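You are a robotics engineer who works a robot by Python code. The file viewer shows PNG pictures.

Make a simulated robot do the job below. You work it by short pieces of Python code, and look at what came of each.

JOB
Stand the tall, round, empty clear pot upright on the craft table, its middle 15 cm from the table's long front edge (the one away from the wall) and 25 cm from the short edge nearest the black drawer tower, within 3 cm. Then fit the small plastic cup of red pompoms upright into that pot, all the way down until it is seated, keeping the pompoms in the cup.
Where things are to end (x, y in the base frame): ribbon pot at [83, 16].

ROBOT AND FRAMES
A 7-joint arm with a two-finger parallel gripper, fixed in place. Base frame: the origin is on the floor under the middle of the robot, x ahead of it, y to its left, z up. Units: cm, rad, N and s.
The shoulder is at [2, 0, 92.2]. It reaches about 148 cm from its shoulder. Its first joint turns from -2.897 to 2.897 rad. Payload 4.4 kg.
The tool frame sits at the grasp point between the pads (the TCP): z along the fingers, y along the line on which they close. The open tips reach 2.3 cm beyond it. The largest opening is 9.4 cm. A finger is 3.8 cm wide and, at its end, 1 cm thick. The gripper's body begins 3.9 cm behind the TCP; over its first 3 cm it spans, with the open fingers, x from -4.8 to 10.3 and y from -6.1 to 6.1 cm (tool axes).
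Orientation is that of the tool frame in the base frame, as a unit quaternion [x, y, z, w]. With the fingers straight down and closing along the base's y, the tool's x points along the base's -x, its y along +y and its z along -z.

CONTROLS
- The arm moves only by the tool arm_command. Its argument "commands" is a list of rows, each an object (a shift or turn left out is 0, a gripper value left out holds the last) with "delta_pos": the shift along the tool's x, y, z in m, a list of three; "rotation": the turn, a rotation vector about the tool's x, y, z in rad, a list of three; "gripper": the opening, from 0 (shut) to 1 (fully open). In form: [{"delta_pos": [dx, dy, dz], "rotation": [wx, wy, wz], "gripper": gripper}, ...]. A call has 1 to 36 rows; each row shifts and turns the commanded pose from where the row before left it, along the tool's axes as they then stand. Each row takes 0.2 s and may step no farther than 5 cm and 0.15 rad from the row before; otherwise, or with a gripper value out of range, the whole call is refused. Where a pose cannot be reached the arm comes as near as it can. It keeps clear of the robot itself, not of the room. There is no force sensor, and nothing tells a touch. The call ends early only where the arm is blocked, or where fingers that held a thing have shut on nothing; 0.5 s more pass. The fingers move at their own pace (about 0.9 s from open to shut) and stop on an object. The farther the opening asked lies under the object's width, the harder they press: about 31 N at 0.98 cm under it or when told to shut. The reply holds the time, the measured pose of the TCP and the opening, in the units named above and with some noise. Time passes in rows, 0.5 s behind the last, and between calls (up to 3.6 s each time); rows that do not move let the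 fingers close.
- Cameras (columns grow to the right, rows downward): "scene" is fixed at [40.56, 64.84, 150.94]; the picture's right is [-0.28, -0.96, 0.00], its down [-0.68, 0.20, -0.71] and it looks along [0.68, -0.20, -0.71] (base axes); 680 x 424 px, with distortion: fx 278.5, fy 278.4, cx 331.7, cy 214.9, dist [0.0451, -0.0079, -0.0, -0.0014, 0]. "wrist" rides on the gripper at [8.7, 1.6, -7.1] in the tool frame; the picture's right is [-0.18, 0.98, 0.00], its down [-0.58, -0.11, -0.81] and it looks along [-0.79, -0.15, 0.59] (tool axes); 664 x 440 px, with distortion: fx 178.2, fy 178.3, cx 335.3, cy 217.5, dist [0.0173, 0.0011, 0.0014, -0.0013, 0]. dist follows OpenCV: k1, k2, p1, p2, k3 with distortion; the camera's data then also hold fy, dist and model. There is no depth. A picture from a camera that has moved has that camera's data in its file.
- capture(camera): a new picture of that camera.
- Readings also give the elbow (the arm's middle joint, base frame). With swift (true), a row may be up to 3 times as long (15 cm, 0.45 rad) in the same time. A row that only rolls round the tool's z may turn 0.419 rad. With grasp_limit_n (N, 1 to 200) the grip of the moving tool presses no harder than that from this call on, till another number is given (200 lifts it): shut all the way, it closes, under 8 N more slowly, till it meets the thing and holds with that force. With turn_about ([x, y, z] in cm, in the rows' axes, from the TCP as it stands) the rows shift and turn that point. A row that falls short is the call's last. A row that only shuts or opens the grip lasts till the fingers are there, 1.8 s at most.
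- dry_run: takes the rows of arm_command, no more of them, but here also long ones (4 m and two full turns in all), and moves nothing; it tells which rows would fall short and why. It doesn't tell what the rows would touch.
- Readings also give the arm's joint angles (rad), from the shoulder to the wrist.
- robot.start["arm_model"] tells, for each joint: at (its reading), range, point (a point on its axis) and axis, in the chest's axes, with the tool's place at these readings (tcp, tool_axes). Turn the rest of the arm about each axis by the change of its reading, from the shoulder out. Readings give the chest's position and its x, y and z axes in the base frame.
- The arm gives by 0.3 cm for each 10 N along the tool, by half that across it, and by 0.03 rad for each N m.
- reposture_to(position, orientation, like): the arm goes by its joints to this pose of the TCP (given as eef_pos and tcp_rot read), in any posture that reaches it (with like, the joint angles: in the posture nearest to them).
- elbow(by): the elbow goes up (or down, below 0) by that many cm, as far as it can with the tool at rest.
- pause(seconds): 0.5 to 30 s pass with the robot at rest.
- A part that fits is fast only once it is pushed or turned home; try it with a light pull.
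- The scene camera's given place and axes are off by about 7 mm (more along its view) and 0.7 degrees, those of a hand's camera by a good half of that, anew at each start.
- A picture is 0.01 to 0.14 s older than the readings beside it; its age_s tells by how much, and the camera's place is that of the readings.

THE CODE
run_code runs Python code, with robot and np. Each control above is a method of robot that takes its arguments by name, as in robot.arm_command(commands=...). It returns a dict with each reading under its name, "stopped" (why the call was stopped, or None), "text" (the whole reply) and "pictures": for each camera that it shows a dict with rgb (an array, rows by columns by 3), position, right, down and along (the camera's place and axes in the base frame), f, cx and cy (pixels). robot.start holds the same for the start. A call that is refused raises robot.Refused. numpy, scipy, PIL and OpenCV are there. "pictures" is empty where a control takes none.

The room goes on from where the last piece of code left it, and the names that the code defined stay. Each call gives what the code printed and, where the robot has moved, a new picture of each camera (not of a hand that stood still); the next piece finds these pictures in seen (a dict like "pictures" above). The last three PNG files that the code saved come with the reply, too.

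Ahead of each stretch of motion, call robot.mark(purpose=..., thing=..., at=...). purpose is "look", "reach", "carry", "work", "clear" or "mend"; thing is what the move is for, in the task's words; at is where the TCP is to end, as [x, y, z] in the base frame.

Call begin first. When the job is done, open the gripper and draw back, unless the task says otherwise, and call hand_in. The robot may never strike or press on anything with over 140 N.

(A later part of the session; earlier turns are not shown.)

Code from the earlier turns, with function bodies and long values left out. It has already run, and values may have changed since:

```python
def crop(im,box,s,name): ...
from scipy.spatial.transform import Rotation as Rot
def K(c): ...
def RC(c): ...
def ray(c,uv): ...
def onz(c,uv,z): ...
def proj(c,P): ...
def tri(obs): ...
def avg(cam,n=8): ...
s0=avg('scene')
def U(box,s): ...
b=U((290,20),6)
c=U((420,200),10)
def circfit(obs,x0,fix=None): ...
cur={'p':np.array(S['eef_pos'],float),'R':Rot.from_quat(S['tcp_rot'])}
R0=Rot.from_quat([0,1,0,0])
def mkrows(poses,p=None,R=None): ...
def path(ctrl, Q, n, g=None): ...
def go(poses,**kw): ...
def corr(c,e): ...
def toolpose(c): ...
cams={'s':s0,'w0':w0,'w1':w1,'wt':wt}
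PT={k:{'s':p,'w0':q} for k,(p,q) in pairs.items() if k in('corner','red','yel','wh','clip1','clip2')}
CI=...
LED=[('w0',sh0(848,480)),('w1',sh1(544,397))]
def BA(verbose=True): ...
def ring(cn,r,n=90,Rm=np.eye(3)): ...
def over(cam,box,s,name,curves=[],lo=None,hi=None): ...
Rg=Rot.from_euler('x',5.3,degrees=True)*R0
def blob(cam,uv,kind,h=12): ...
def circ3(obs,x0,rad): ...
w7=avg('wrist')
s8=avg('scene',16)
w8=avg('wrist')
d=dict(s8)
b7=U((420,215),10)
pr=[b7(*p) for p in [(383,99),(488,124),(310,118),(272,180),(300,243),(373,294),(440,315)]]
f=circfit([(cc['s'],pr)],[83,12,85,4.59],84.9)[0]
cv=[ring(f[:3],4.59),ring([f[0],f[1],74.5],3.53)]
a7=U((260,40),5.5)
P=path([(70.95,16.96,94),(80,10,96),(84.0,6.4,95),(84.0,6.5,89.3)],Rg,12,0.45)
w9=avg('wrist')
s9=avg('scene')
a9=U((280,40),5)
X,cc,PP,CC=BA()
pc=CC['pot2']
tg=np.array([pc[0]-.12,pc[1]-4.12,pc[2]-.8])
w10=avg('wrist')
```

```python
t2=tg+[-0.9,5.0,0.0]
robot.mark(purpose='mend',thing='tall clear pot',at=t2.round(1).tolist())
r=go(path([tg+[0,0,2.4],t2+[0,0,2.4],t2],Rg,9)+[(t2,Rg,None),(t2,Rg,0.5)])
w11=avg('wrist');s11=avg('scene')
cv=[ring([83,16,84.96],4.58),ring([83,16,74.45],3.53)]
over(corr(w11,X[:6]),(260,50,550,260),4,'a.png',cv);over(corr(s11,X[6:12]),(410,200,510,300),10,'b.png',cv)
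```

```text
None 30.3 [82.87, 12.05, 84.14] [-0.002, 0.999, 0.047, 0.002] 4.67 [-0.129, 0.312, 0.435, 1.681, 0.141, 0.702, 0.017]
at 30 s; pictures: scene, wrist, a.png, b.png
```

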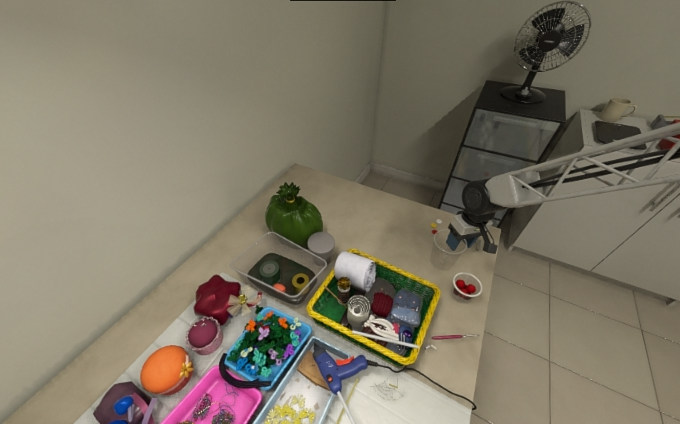

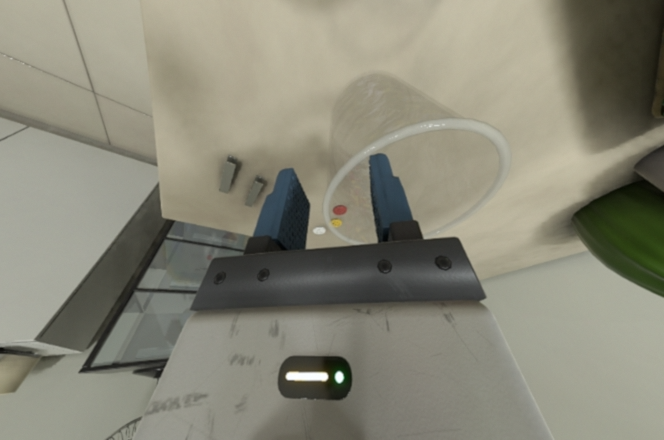

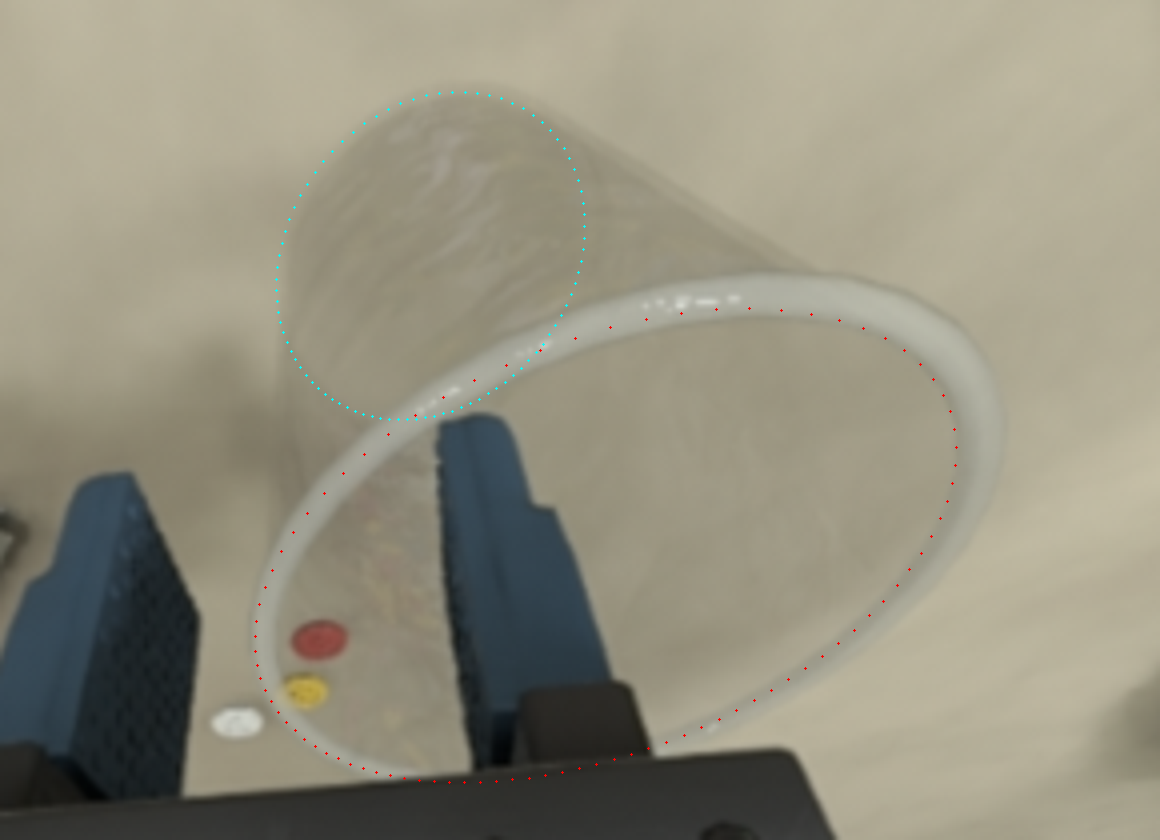

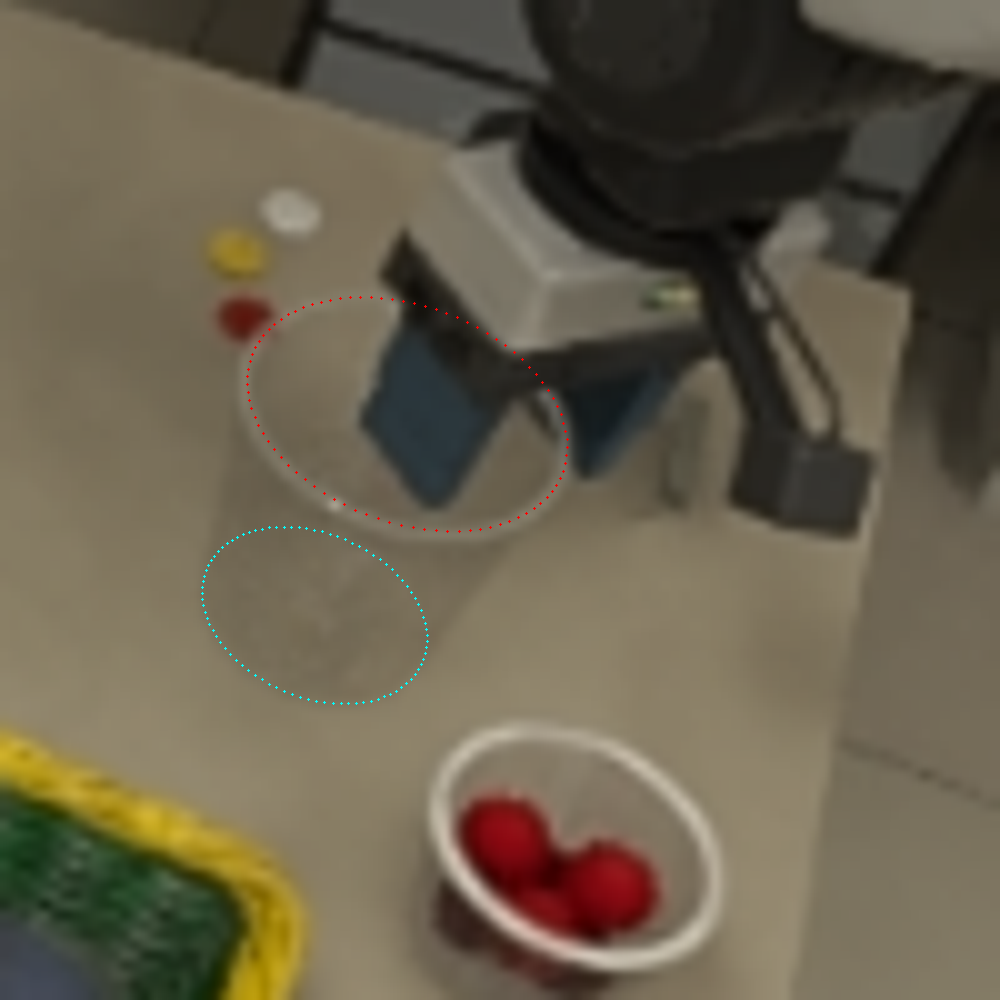

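```python
a11=U((260,50),4);b11=U((410,200),10)
cams['w11']=w11;LED.append(('w11',b11(670,296)))
for k,p in [('red',(319,639)),('yel',(305,691)),('wh',(237,722))]:PT[k]['w11']=a11(*p)
CI['pot3']=({'w11':[a11(*p) for p in [(770,294),(670,304),(540,345),(430,405),(330,490),(275,575),(265,650),(310,730),(390,770),(712,728),(830,655),(930,555),(978,430),(940,345),(865,304)]],'s':[b11(*p) for p in [(335,504),(450,537),(530,517),(566,450),(248,385),(270,445),(330,305)]]},[82.9,16.1,84.9,4.58])
X,cc,PP,CC=BA()
cur['p']=cur['p']+[.2,.02,0];cur['R']=Rot.from_quat([-0.002,0.999,0.0468,0.002])
cu=CC['cup']
up=cur['p']+[0,-.3,6.2]
robot.mark(purpose='clear',thing='tall clear pot',at=up.round(1).tolist())
r=go(path([up],cur['R'],5))
gp=np.array([cu[0],cu[1],81.85])
robot.mark(purpose='reach',thing='small plastic cup of red pompoms',at=gp.round(1).tolist())
P=path([up+[-3,1,2.5],(cu[0],cu[1],93),(cu[0],cu[1],90),gp],R0,15,0.24)
print(np.array([p[0] for p in P]).round(1))
r=go(P)
w12=avg('wrist');s12=avg('scene')
cv=[ring(cu[:3],cu[3]),ring(CC['pot3'][:3],4.58)]
over(corr(w12,X[:6]),(250,90,420,260),6.5,'a.png',cv);over(corr(s12,X[6:12]),(420,215,520,315),10,'b.png',cv)
```

```text
rms 0.96 [ 0.091 -0.044  0.392 -0.003 -0.006  0.005 -0.259 -0.359 -0.322 -0.006 -0.006  0.011  1.805  2.216  2.511 -0.034 -7.419]
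corner [ 89.46 -12.23  74.38] [0.12 0.12 0.15]
red [94.87 11.34 74.59] [0.1  0.06 0.12]
yel [97.81 10.16 74.61] [0.1  0.07 0.12]
wh [99.11  7.02 74.61] [0.11 0.06 0.12]
clip1 [88.08  1.83 74.77] [0.17 0.11 0.25]
clip2 [85.16  0.48 74.72] [0.16 0.11 0.25]
spool [90.35 70.73 82.8 ] [0.09 0.1  0.15]
pA [72.39 17.38 77.99] [0.09 0.05 0.16]
pB [70.15 15.54 78.11] [0.09 0.05 0.17]
pC [69.61 18.22 78.2 ] [0.09 0.05 0.17]
cup [70.79 17.06 80.31  3.66] [0.08 0.04 0.14 0.02]
pot [91.4  63.63 88.23  4.58] [0.08 0.05 0.11 0.02]
lid [95.61 53.44 82.97  4.34] [0.1  0.07 0.15 0.04]
pot2 [83.73 11.12 84.96  4.59] [0.1  0.05 0.14 0.04]
pot3 [82.83 16.12 85.02  4.55] [0.1  0.05 0.12 0.04]
None 31.8 [82.93, 11.81, 90.42] [-0.002, 0.999, 0.047, 0.002] 4.67 [-0.124, 0.265, 0.401, 1.681, 0.129, 0.78, 0.03]
[[82.7 11.8 90.5]
 [82.  12.  90.9]
 [81.  12.5 91.4]
 [79.5 13.1 91.8]
 [77.7 13.9 92. ]
 [76.  14.7 91.9]
 [74.3 15.4 91.5]
 [72.7 16.1 90.7]
 [71.6 16.7 89.2]
 [71.1 16.9 87.4]
 [70.9 17.  85.5]
 [70.8 17.1 83.9]
 [70.8 17.1 82.8]
 [70.8 17.1 82.1]
 [70.8 17.1 81.8]]
None 35.1 [70.93, 16.96, 82.0] [0.002, 1.0, 0.002, -0.001] 2.34 [-0.241, 0.208, 0.469, 1.871, 0.007, 0.595, 0.239]
at 35 s; pictures: scene, wrist, a.png, b.png
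```

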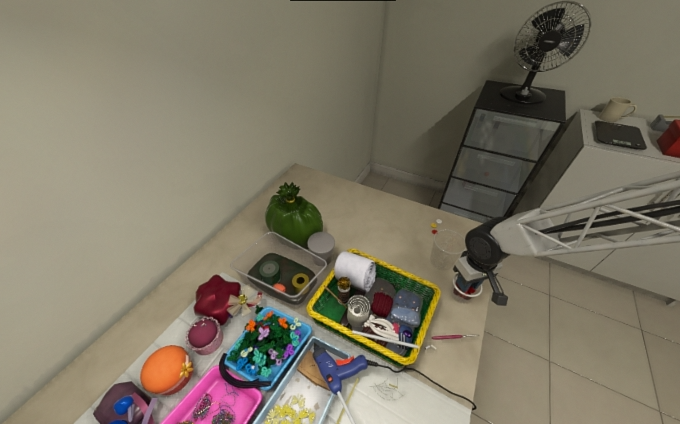

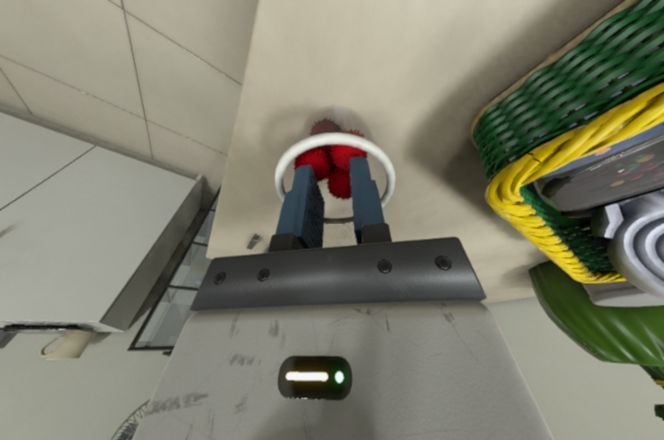

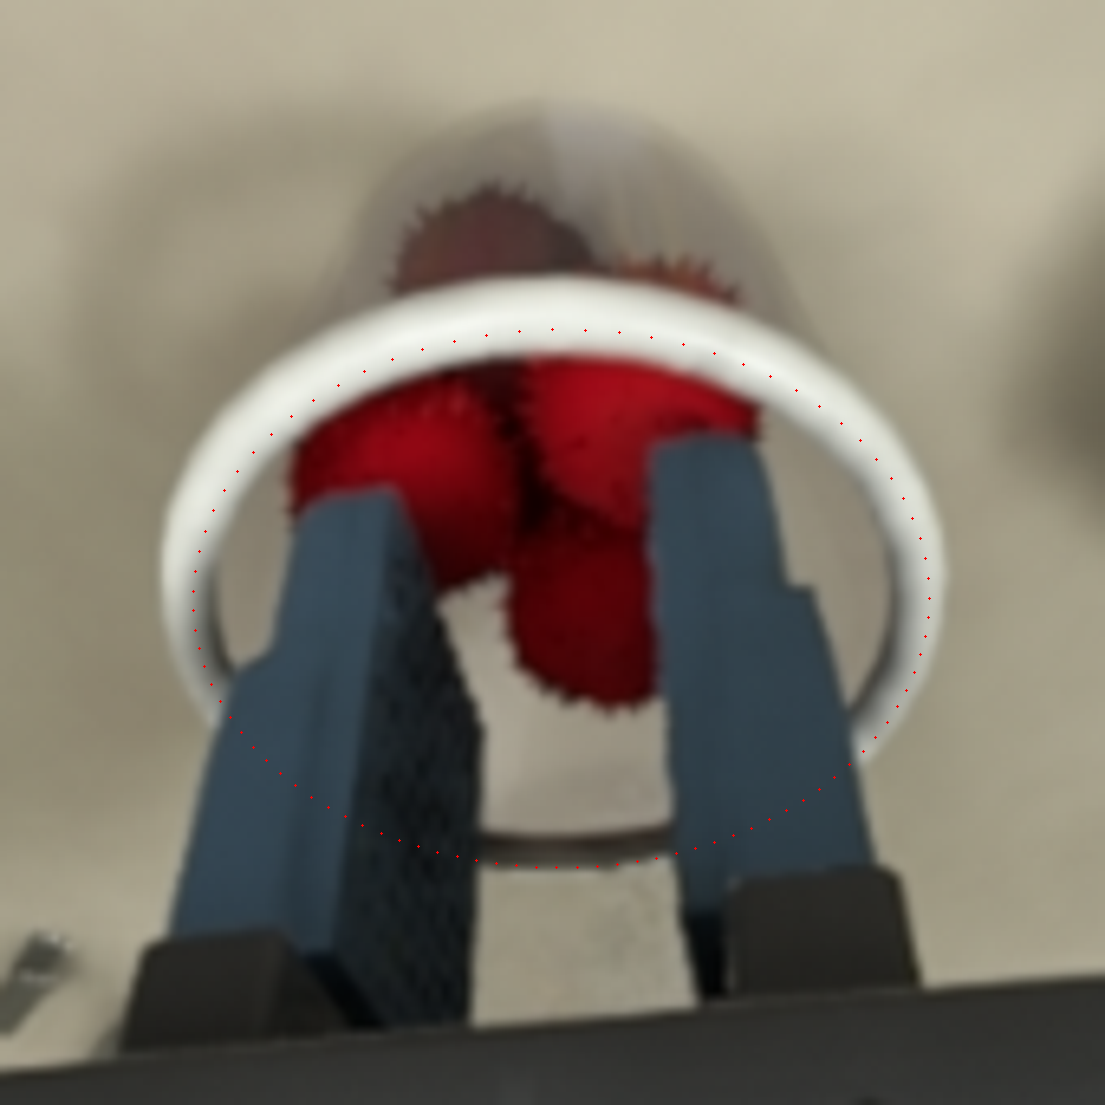

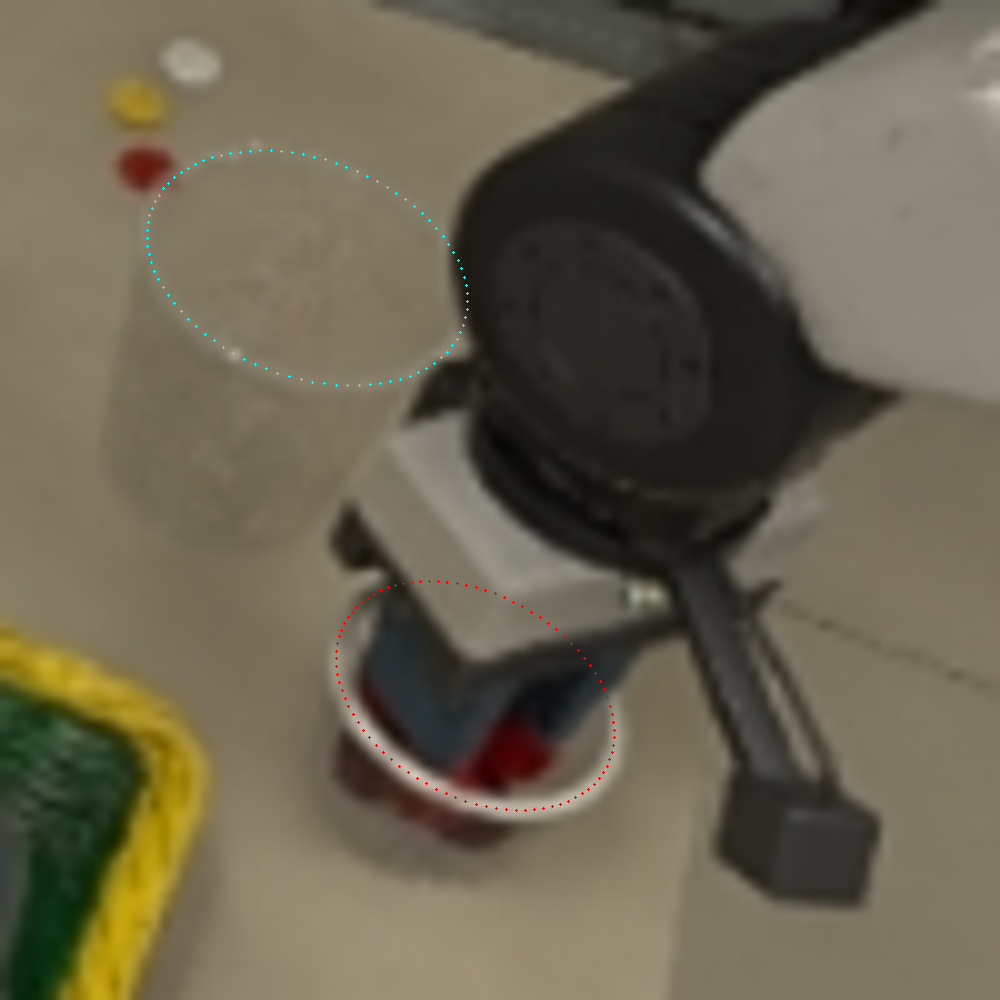

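```python
a12=U((250,90),6.5)
pts12=[a12(*p) for p in [(555,315),(430,333),(320,380),(225,465),(188,570),(200,660),(510,851),(600,853),(660,845),(865,735),(908,655),(920,570),(870,455),(780,375),(670,328)]]
print(circfit([(cc['wt'],pts12)],[0,0,1.5,3.66],1.5),circfit([(cc['wt'],pts12)],[0,0,1.5,3.66],1.8))
circ3([(cc['wt'],pts12)],[0,0,1.5],3.66)
cams['w12']=w12;CI['cup'][0]['w12']=pts12;LED.append(('w12',b7(643,598)))
PT['pA']['w12']=a12(604,615);PT['pB']['w12']=a12(407,485);PT['pC']['w12']=a12(641,398)
X,cc,PP,CC=BA();print(toolpose(w12)[0])
print(circfit([(cc['w12'],[a12(*p) for p in [(550,100),(460,120),(380,180),(650,118),(730,180)]])],[70.8,17,74.4,2.7],74.4))
```

```text
(array([0.12, 0.  , 1.5 , 3.58]), np.float64(0.023)) (array([-0.17, -0.06,  1.8 ,  3.71]), np.float64(0.024))
[-0.04 -0.04  1.66] [-0.3  0.2] 0.26
rms 0.98 [ 0.094 -0.044  0.382 -0.004 -0.006  0.005 -0.242 -0.306 -0.364 -0.006 -0.007  0.011  1.806  2.21   2.551 -0.017 -7.424]
corner [ 89.48 -12.27  74.38] [0.12 0.12 0.15]
red [94.87 11.32 74.59] [0.1  0.06 0.12]
yel [97.81 10.14 74.62] [0.1  0.07 0.12]
wh [99.12  7.   74.62] [0.1  0.06 0.12]
clip1 [88.1   1.78 74.74] [0.17 0.11 0.25]
clip2 [85.18  0.44 74.69] [0.16 0.11 0.25]
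spool [90.36 70.74 82.77] [0.09 0.1  0.16]
pA [72.36 17.35 78.07] [0.09 0.04 0.14]
pB [70.16 15.49 77.96] [0.09 0.05 0.16]
pC [69.63 18.21 77.93] [0.09 0.04 0.15]
cup [70.79 17.03 80.25  3.66] [0.08 0.04 0.12 0.02]
pot [91.4  63.63 88.21  4.58] [0.08 0.05 0.11 0.02]
lid [95.62 53.43 82.94  4.34] [0.1  0.07 0.15 0.04]
pot2 [83.73 11.12 84.96  4.59] [0.1  0.05 0.14 0.04]
pot3 [82.82 16.11 85.02  4.55] [0.1  0.05 0.12 0.04]
[70.69200276 17.02988126 81.84055703]
(array([70.87, 17.04, 74.4 ,  2.93]), np.float64(0.006))
at 35 s; pictures: none, as the robot has not moved
```

```python
gp2=cur['p']-[0,0,.27]
r=go([(gp2,R0,None),(gp2,R0,0.48)],grasp_limit_n=8)
w13=avg('wrist')
crop(w13['rgb'],(250,90,420,260),6.5,'a.png');print(r['text'])
```

```text
None 40.4 [70.88, 16.97, 81.54] [0.003, 1.0, -0.002, -0.002] 3.74 [-0.243, 0.211, 0.471, 1.869, -0.007, 0.597, 0.253]
time_s: 40.4
eef_pos: [70.88, 16.97, 81.54]
tcp_rot: [0.003, 1.0, -0.002, -0.002]
grip_width: 3.74
joint angles: [-0.243, 0.211, 0.471, 1.869, -0.007, 0.597, 0.253]
elbow: [33.3, 7.52, 148.4]
joints allow a turn about the tool's z of: [2.618, -3.142]
chest position: [-0.09, -0.01, 92.25]
chest axes: [[1.0, 0.0, 0.0], [0.0, 1.0, 0.0], [0.0, 0.0, 1.0]]
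at 41 s; pictures: scene, wrist, a.png
```

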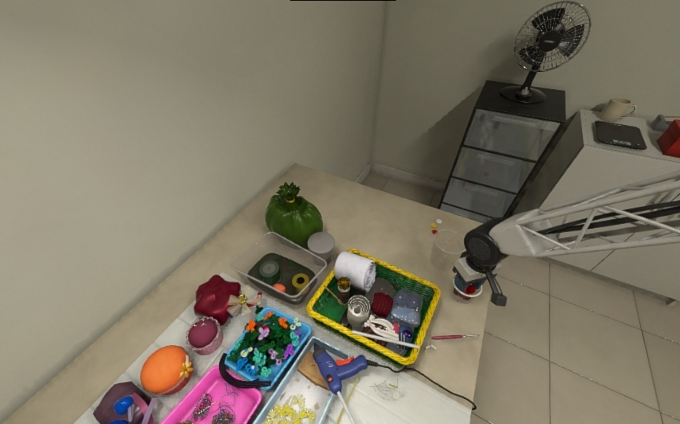

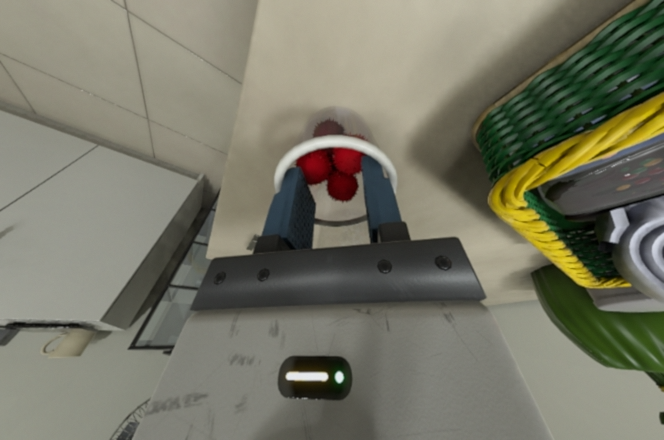

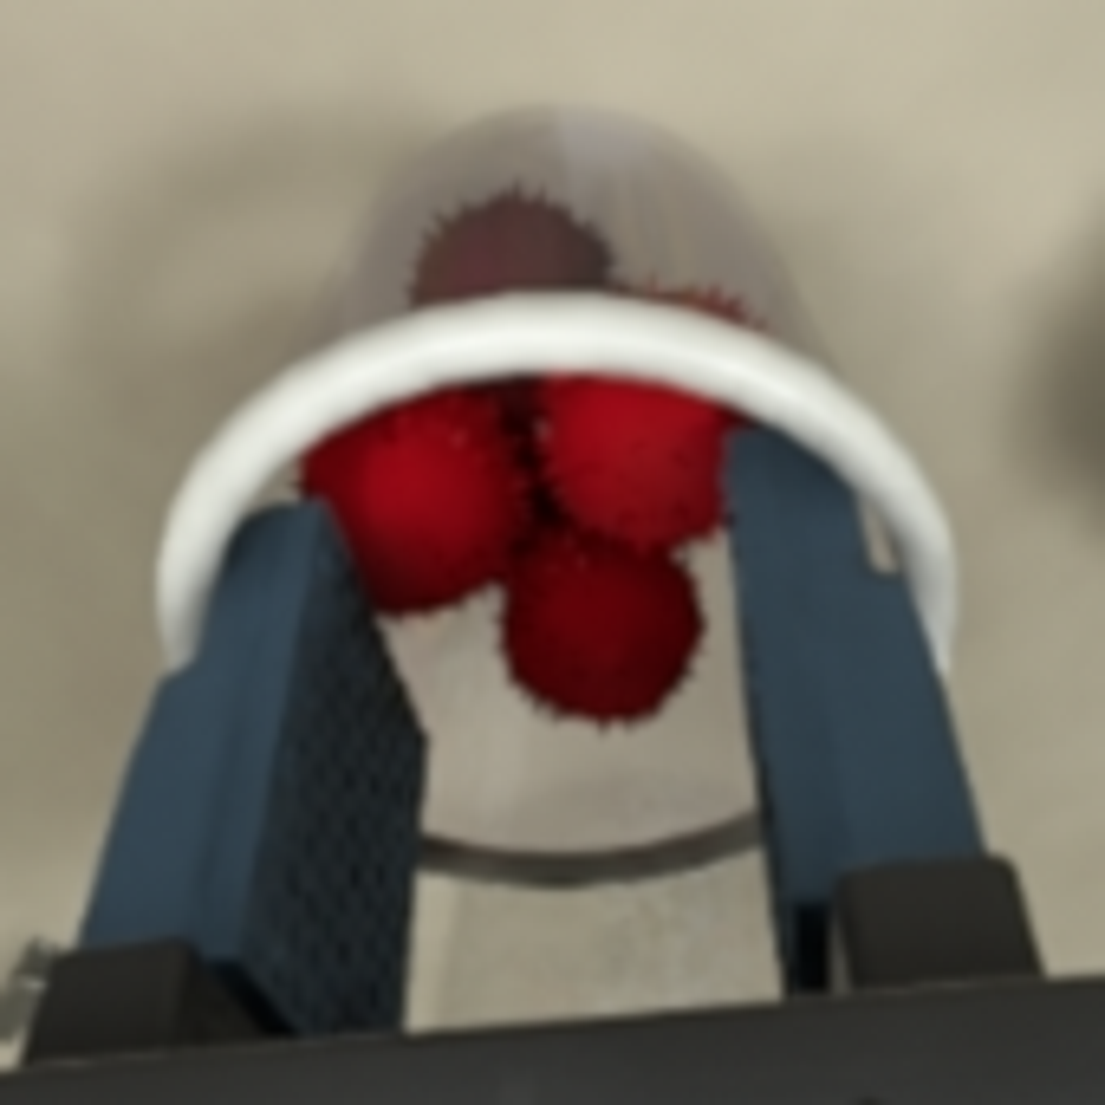

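```python
robot.mark(purpose='carry',thing='small plastic cup of red pompoms',at=[82.8,16.1,81.8])
r=go(path([cur['p']+[0,0,3]],R0,4))
w14=avg('wrist')
crop(w14['rgb'],(250,90,420,260),6.5,'a.png')
```

```text
None 42.3 [70.88, 17.11, 84.62] [0.003, 1.0, -0.002, -0.002] 3.76 [-0.244, 0.183, 0.452, 1.873, -0.007, 0.639, 0.255]
at 43 s; pictures: scene, wrist, a.png
```

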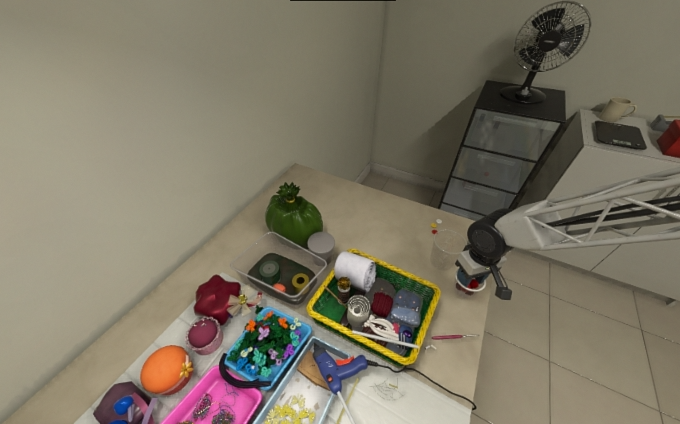

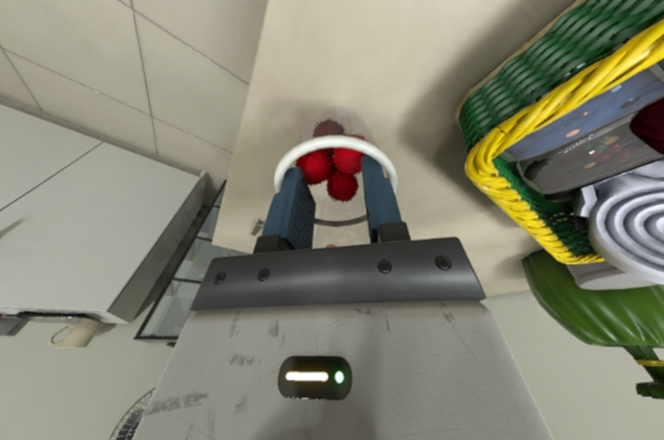

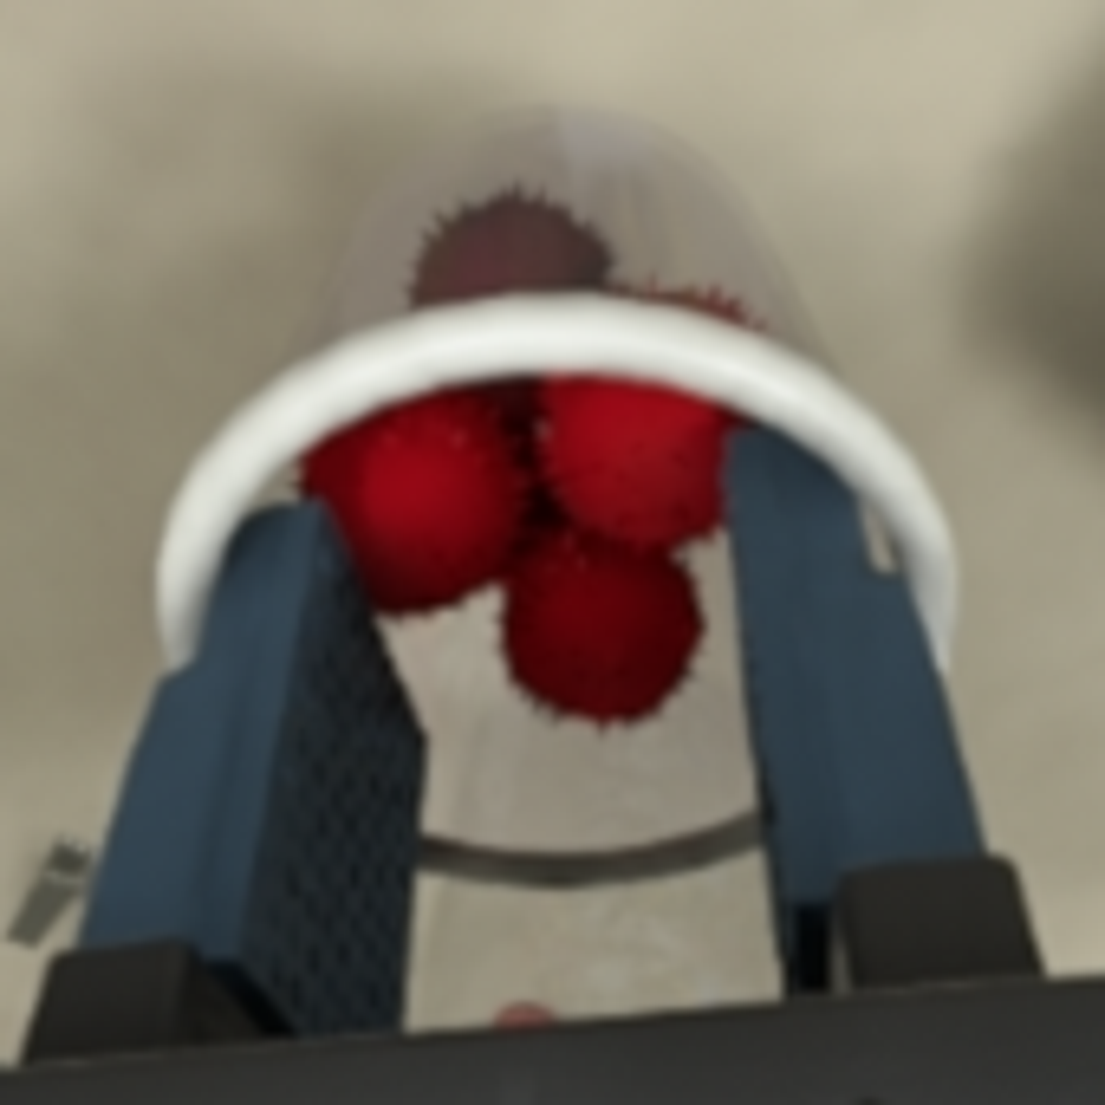

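```python
p0=cur['p'].copy();tp=np.array([82.78,16.11,88.3])
P=path([p0+[0,0,9],(p0[0]-1.5,p0[1],100),(tp[0]+1.5,tp[1],100),(tp[0],tp[1],97),tp],R0,22)
print(np.array([p[0] for p in P]).round(1))
ok=all(p[0][2]>94.0 or np.hypot(*(p[0][:2]-tp[:2]))<.55 or np.hypot(*(p[0][:2]-tp[:2]))>9.6 for p in P);print(ok)
if ok:
    r=go(P)
    w15=avg('wrist');s15=avg('scene')
    cv=[ring(CC['pot3'][:3],4.58),ring([82.82,16.11,74.45],3.53)]
    over(corr(w15,X[:6]),(250,50,420,240),6,'a.png',cv);over(corr(s15,X[6:12]),(410,200,510,300),10,'b.png',cv)
```

```text
[[70.8 17.1 84.8]
 [70.8 17.1 85.3]
 [70.8 17.1 86.1]
 [70.8 17.1 87.2]
 [70.8 17.1 88.6]
 [70.9 17.  90.3]
 [71.2 17.  92.1]
 [71.8 17.  93.8]
 [72.8 16.9 95.4]
 [74.1 16.8 96.6]
 [75.8 16.7 97.4]
 [77.5 16.5 97.8]
 [79.4 16.4 97.6]
 [81.  16.3 96.8]
 [82.1 16.2 95.4]
 [82.6 16.1 93.6]
 [82.8 16.1 92. ]
 [82.8 16.1 90.7]
 [82.8 16.1 89.6]
 [82.8 16.1 88.9]
 [82.8 16.1 88.4]
 [82.8 16.1 88.3]]
True
None 49.7 [82.95, 15.88, 88.43] [0.003, 1.0, -0.002, -0.002] 3.76 [-0.197, 0.304, 0.393, 1.674, -0.005, 0.778, 0.206]
at 51 s; pictures: scene, wrist, a.png, b.png
```

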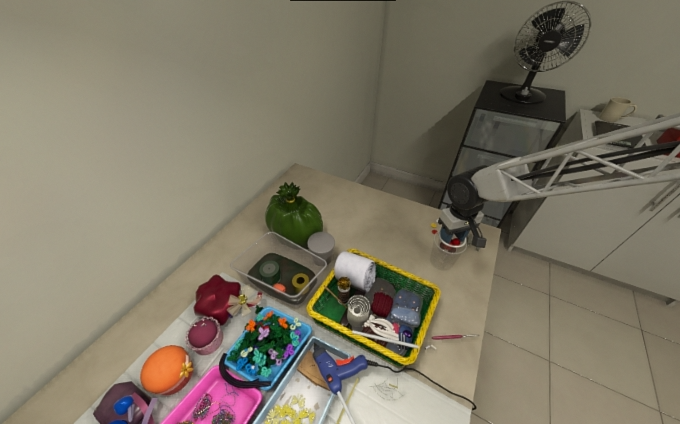

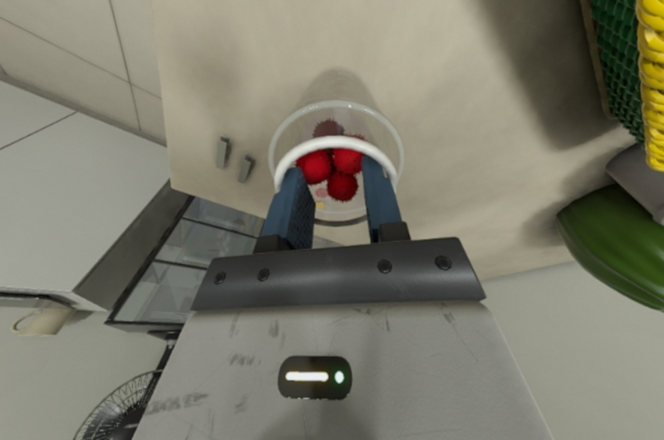

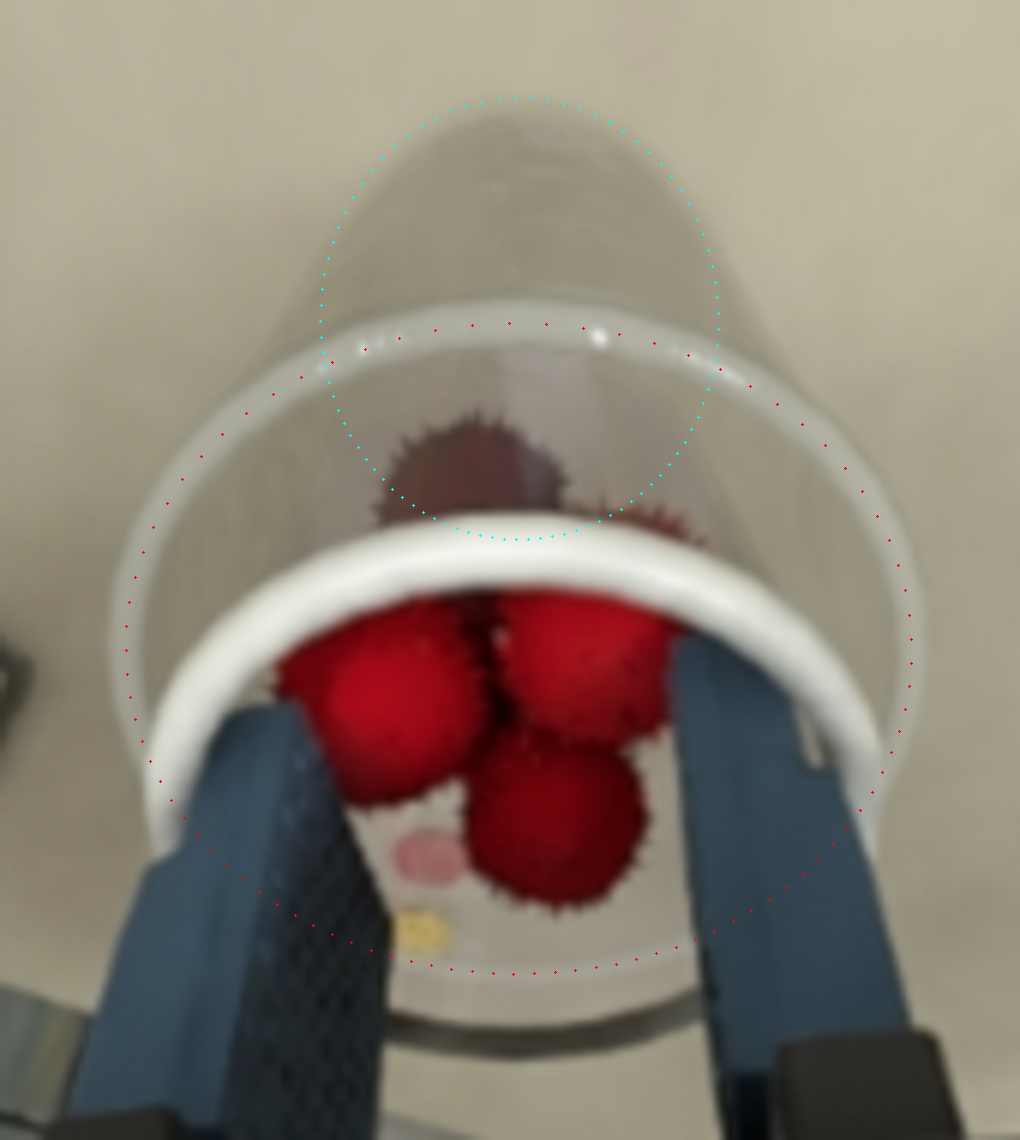

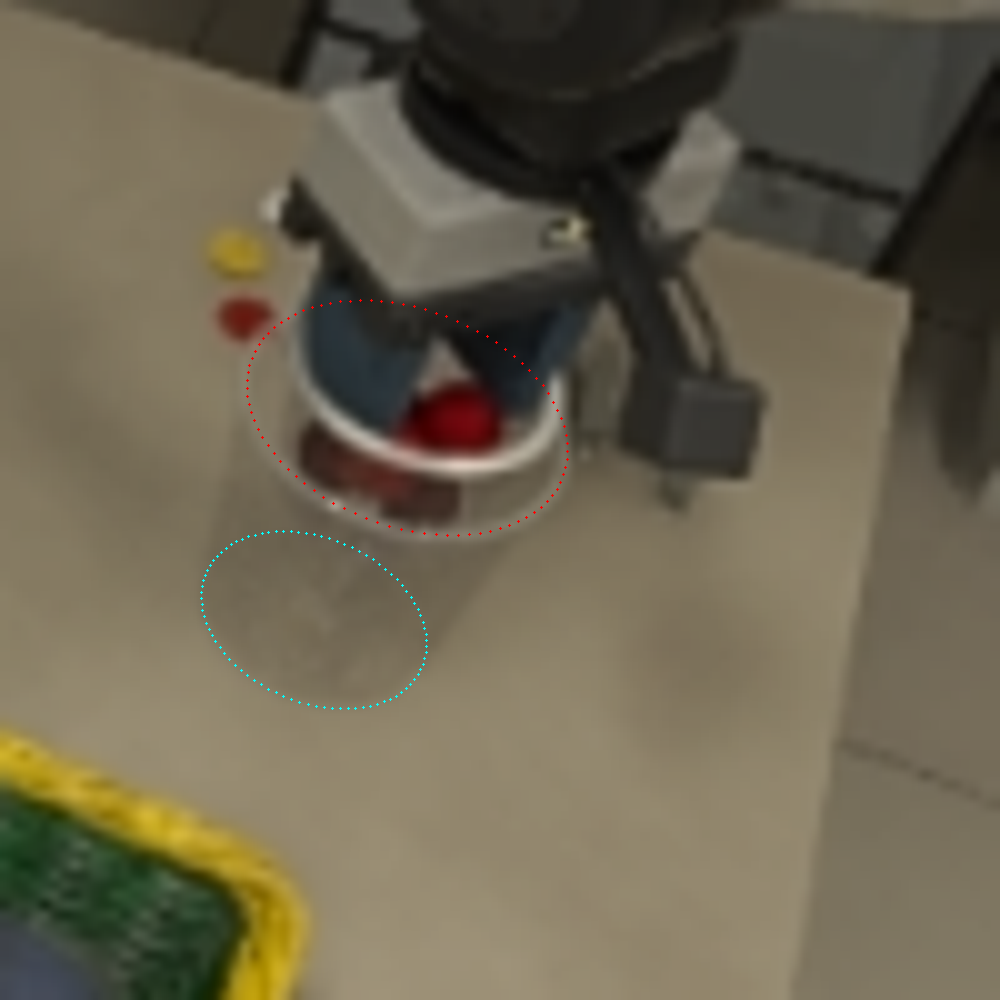

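```python
a15=U((250,50),6)
cupT=circ3([(cc['wt'],[a12(*p) for p in [(560,333),(430,352),(320,398),(225,480),(183,580),(180,650),(440,855),(560,869),(660,859),(740,833),(935,590),(885,480),(790,398),(680,350)]])],[0,0,1.4],3.66)
potT=circ3([(cc['wt'],[a15(*p) for p in [(520,320),(400,337),(290,383),(190,468),(135,570),(126,660),(430,963),(520,973),(650,956),(895,745),(911,640),(880,520),(810,425),(720,368),(600,328)]])],[0,0,3.3],4.58)
dl=R0.apply(potT[:3]-cupT[:3]);print(dl)
robot.mark(purpose='work',thing='small plastic cup of red pompoms',at=[82.8,16.1,81.7])
t3=np.array([tp[0]+np.clip(dl[0],-.2,.2),tp[1]+np.clip(dl[1],-.2,.2),82.9])
r=go(path([t3],R0,9))
w16=avg('wrist');s16=avg('scene')
over(corr(w16,X[:6]),(230,70,440,260),5,'a.png',cv);over(corr(s16,X[6:12]),(410,200,510,300),10,'b.png',cv)
```

```text
[ 0.04 -0.    1.31] [0.1 1.4] 0.4
[-0.09  0.04  3.42] [-0.2 -0.2] 0.18
[ 0.12693444  0.04009136 -2.11593297]
None 53.4 [82.94, 16.27, 82.95] [0.003, 1.0, -0.002, -0.002] 3.76 [-0.197, 0.344, 0.424, 1.667, -0.007, 0.712, 0.208]
at 55 s; pictures: scene, wrist, a.png, b.png
```

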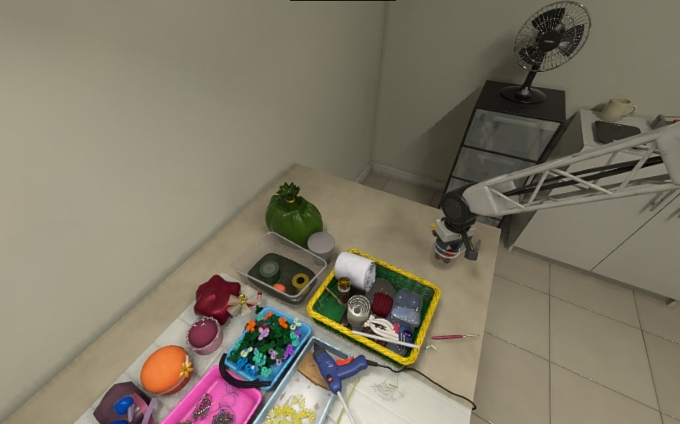

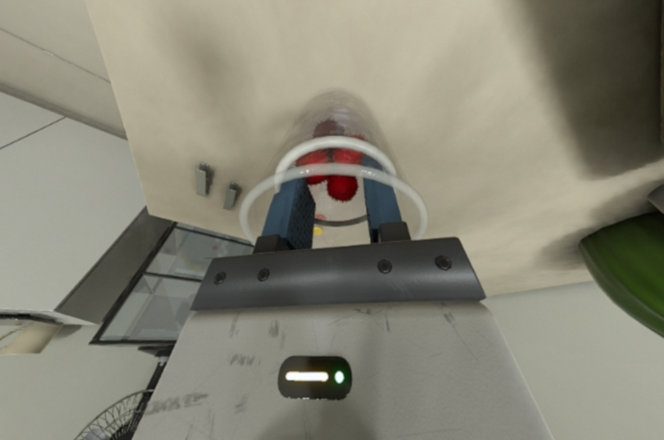

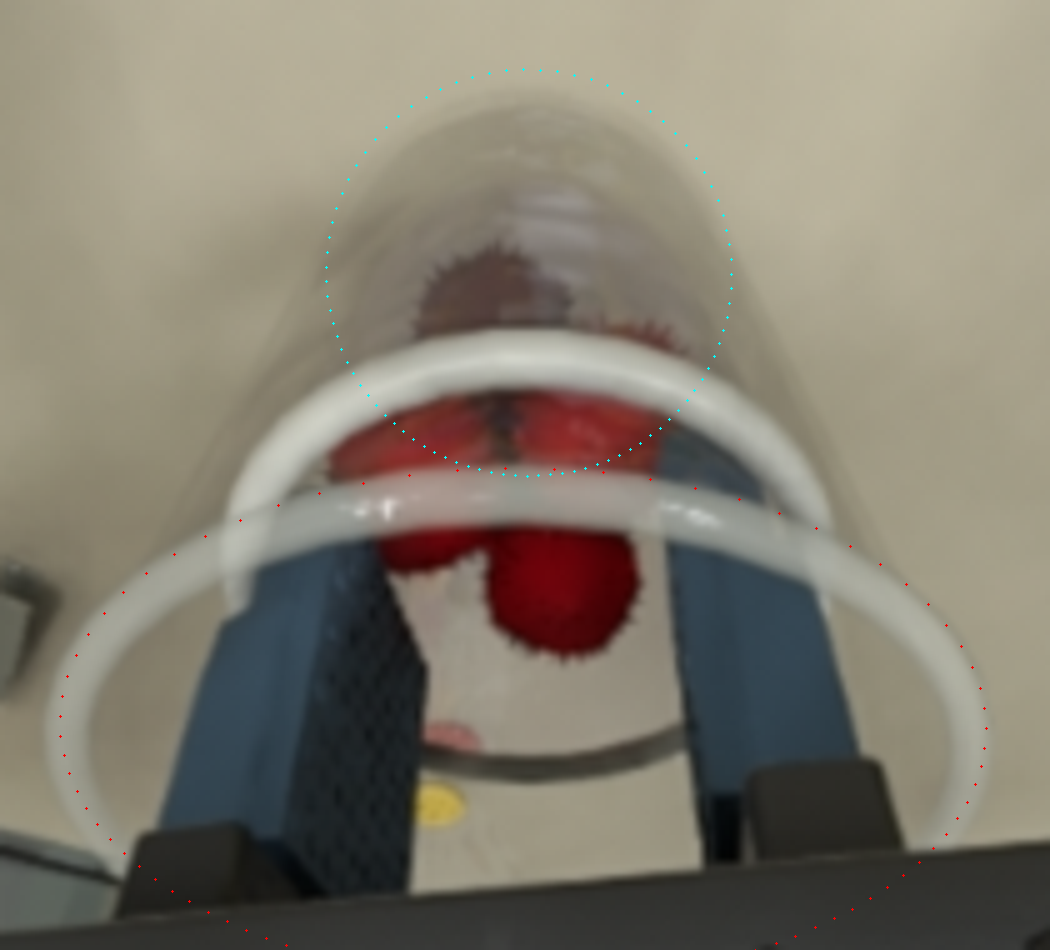

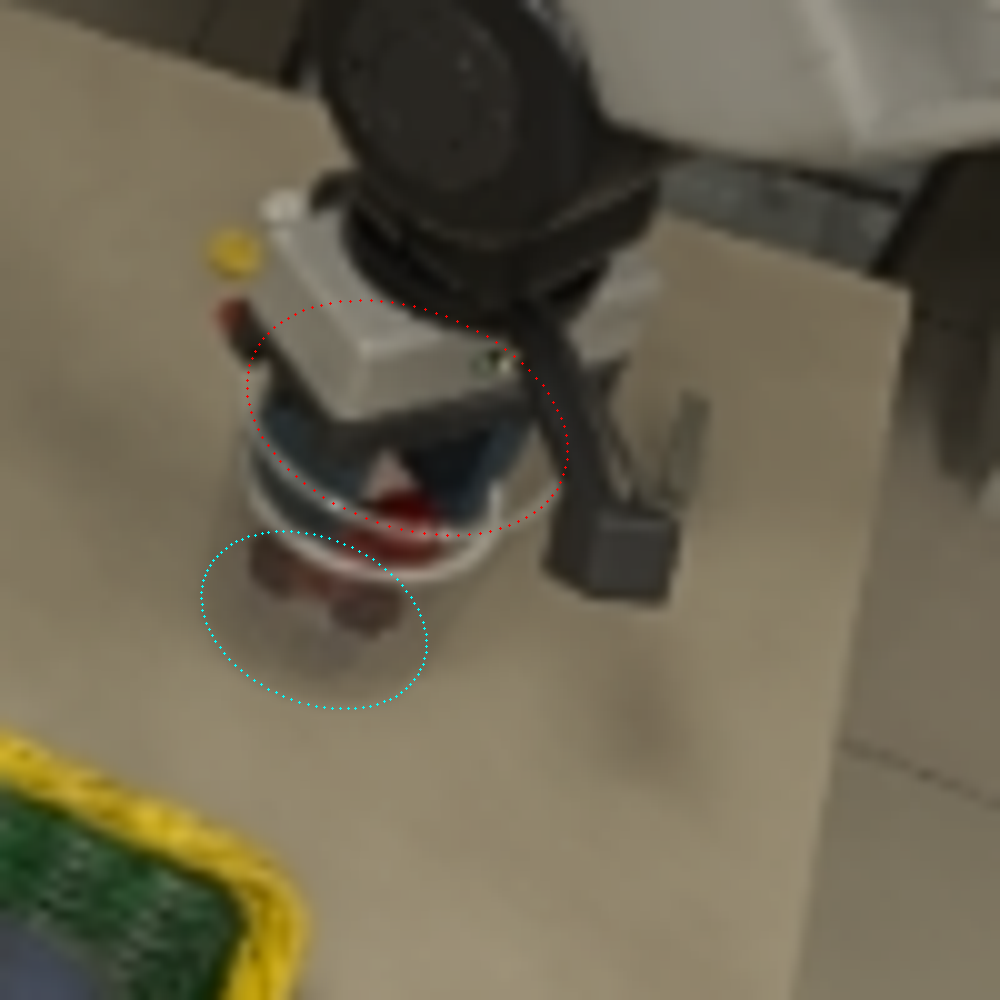

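```python
a16=U((230,70),5)
p16=circ3([(cc['wt'],[a16(*p) for p in [(520,496),(380,505),(250,540),(140,600),(75,680),(70,760),(105,845),(700,517),(820,562),(920,640),(968,740),(945,830)]])],[0,0,-2.1],4.58)
t4=np.array([t3[0]-.03,t3[1]-.02,81.55])
r=go(path([t4],R0,6)+[(t4,R0,None)])
w17=avg('wrist');s17=avg('scene')
print(toolpose(w16)[0],toolpose(w17)[0])
over(corr(w17,X[:6]),(230,70,440,260),5,'a.png',cv);over(corr(s17,X[6:12]),(410,200,510,300),10,'b.png',cv)
```

```text
[ 0.01 -0.12 -1.98] [-0.4 -1.1] 0.32
None 58.4 [82.85, 16.14, 81.98] [0.002, 1.0, -0.002, 0.001] 3.77 [-0.199, 0.349, 0.431, 1.667, -0.007, 0.693, 0.208]
[83.05430711 16.10564807 83.0622368 ] [82.91449216 16.20651097 82.0544882 ]
at 60 s; pictures: scene, wrist, a.png, b.png
```

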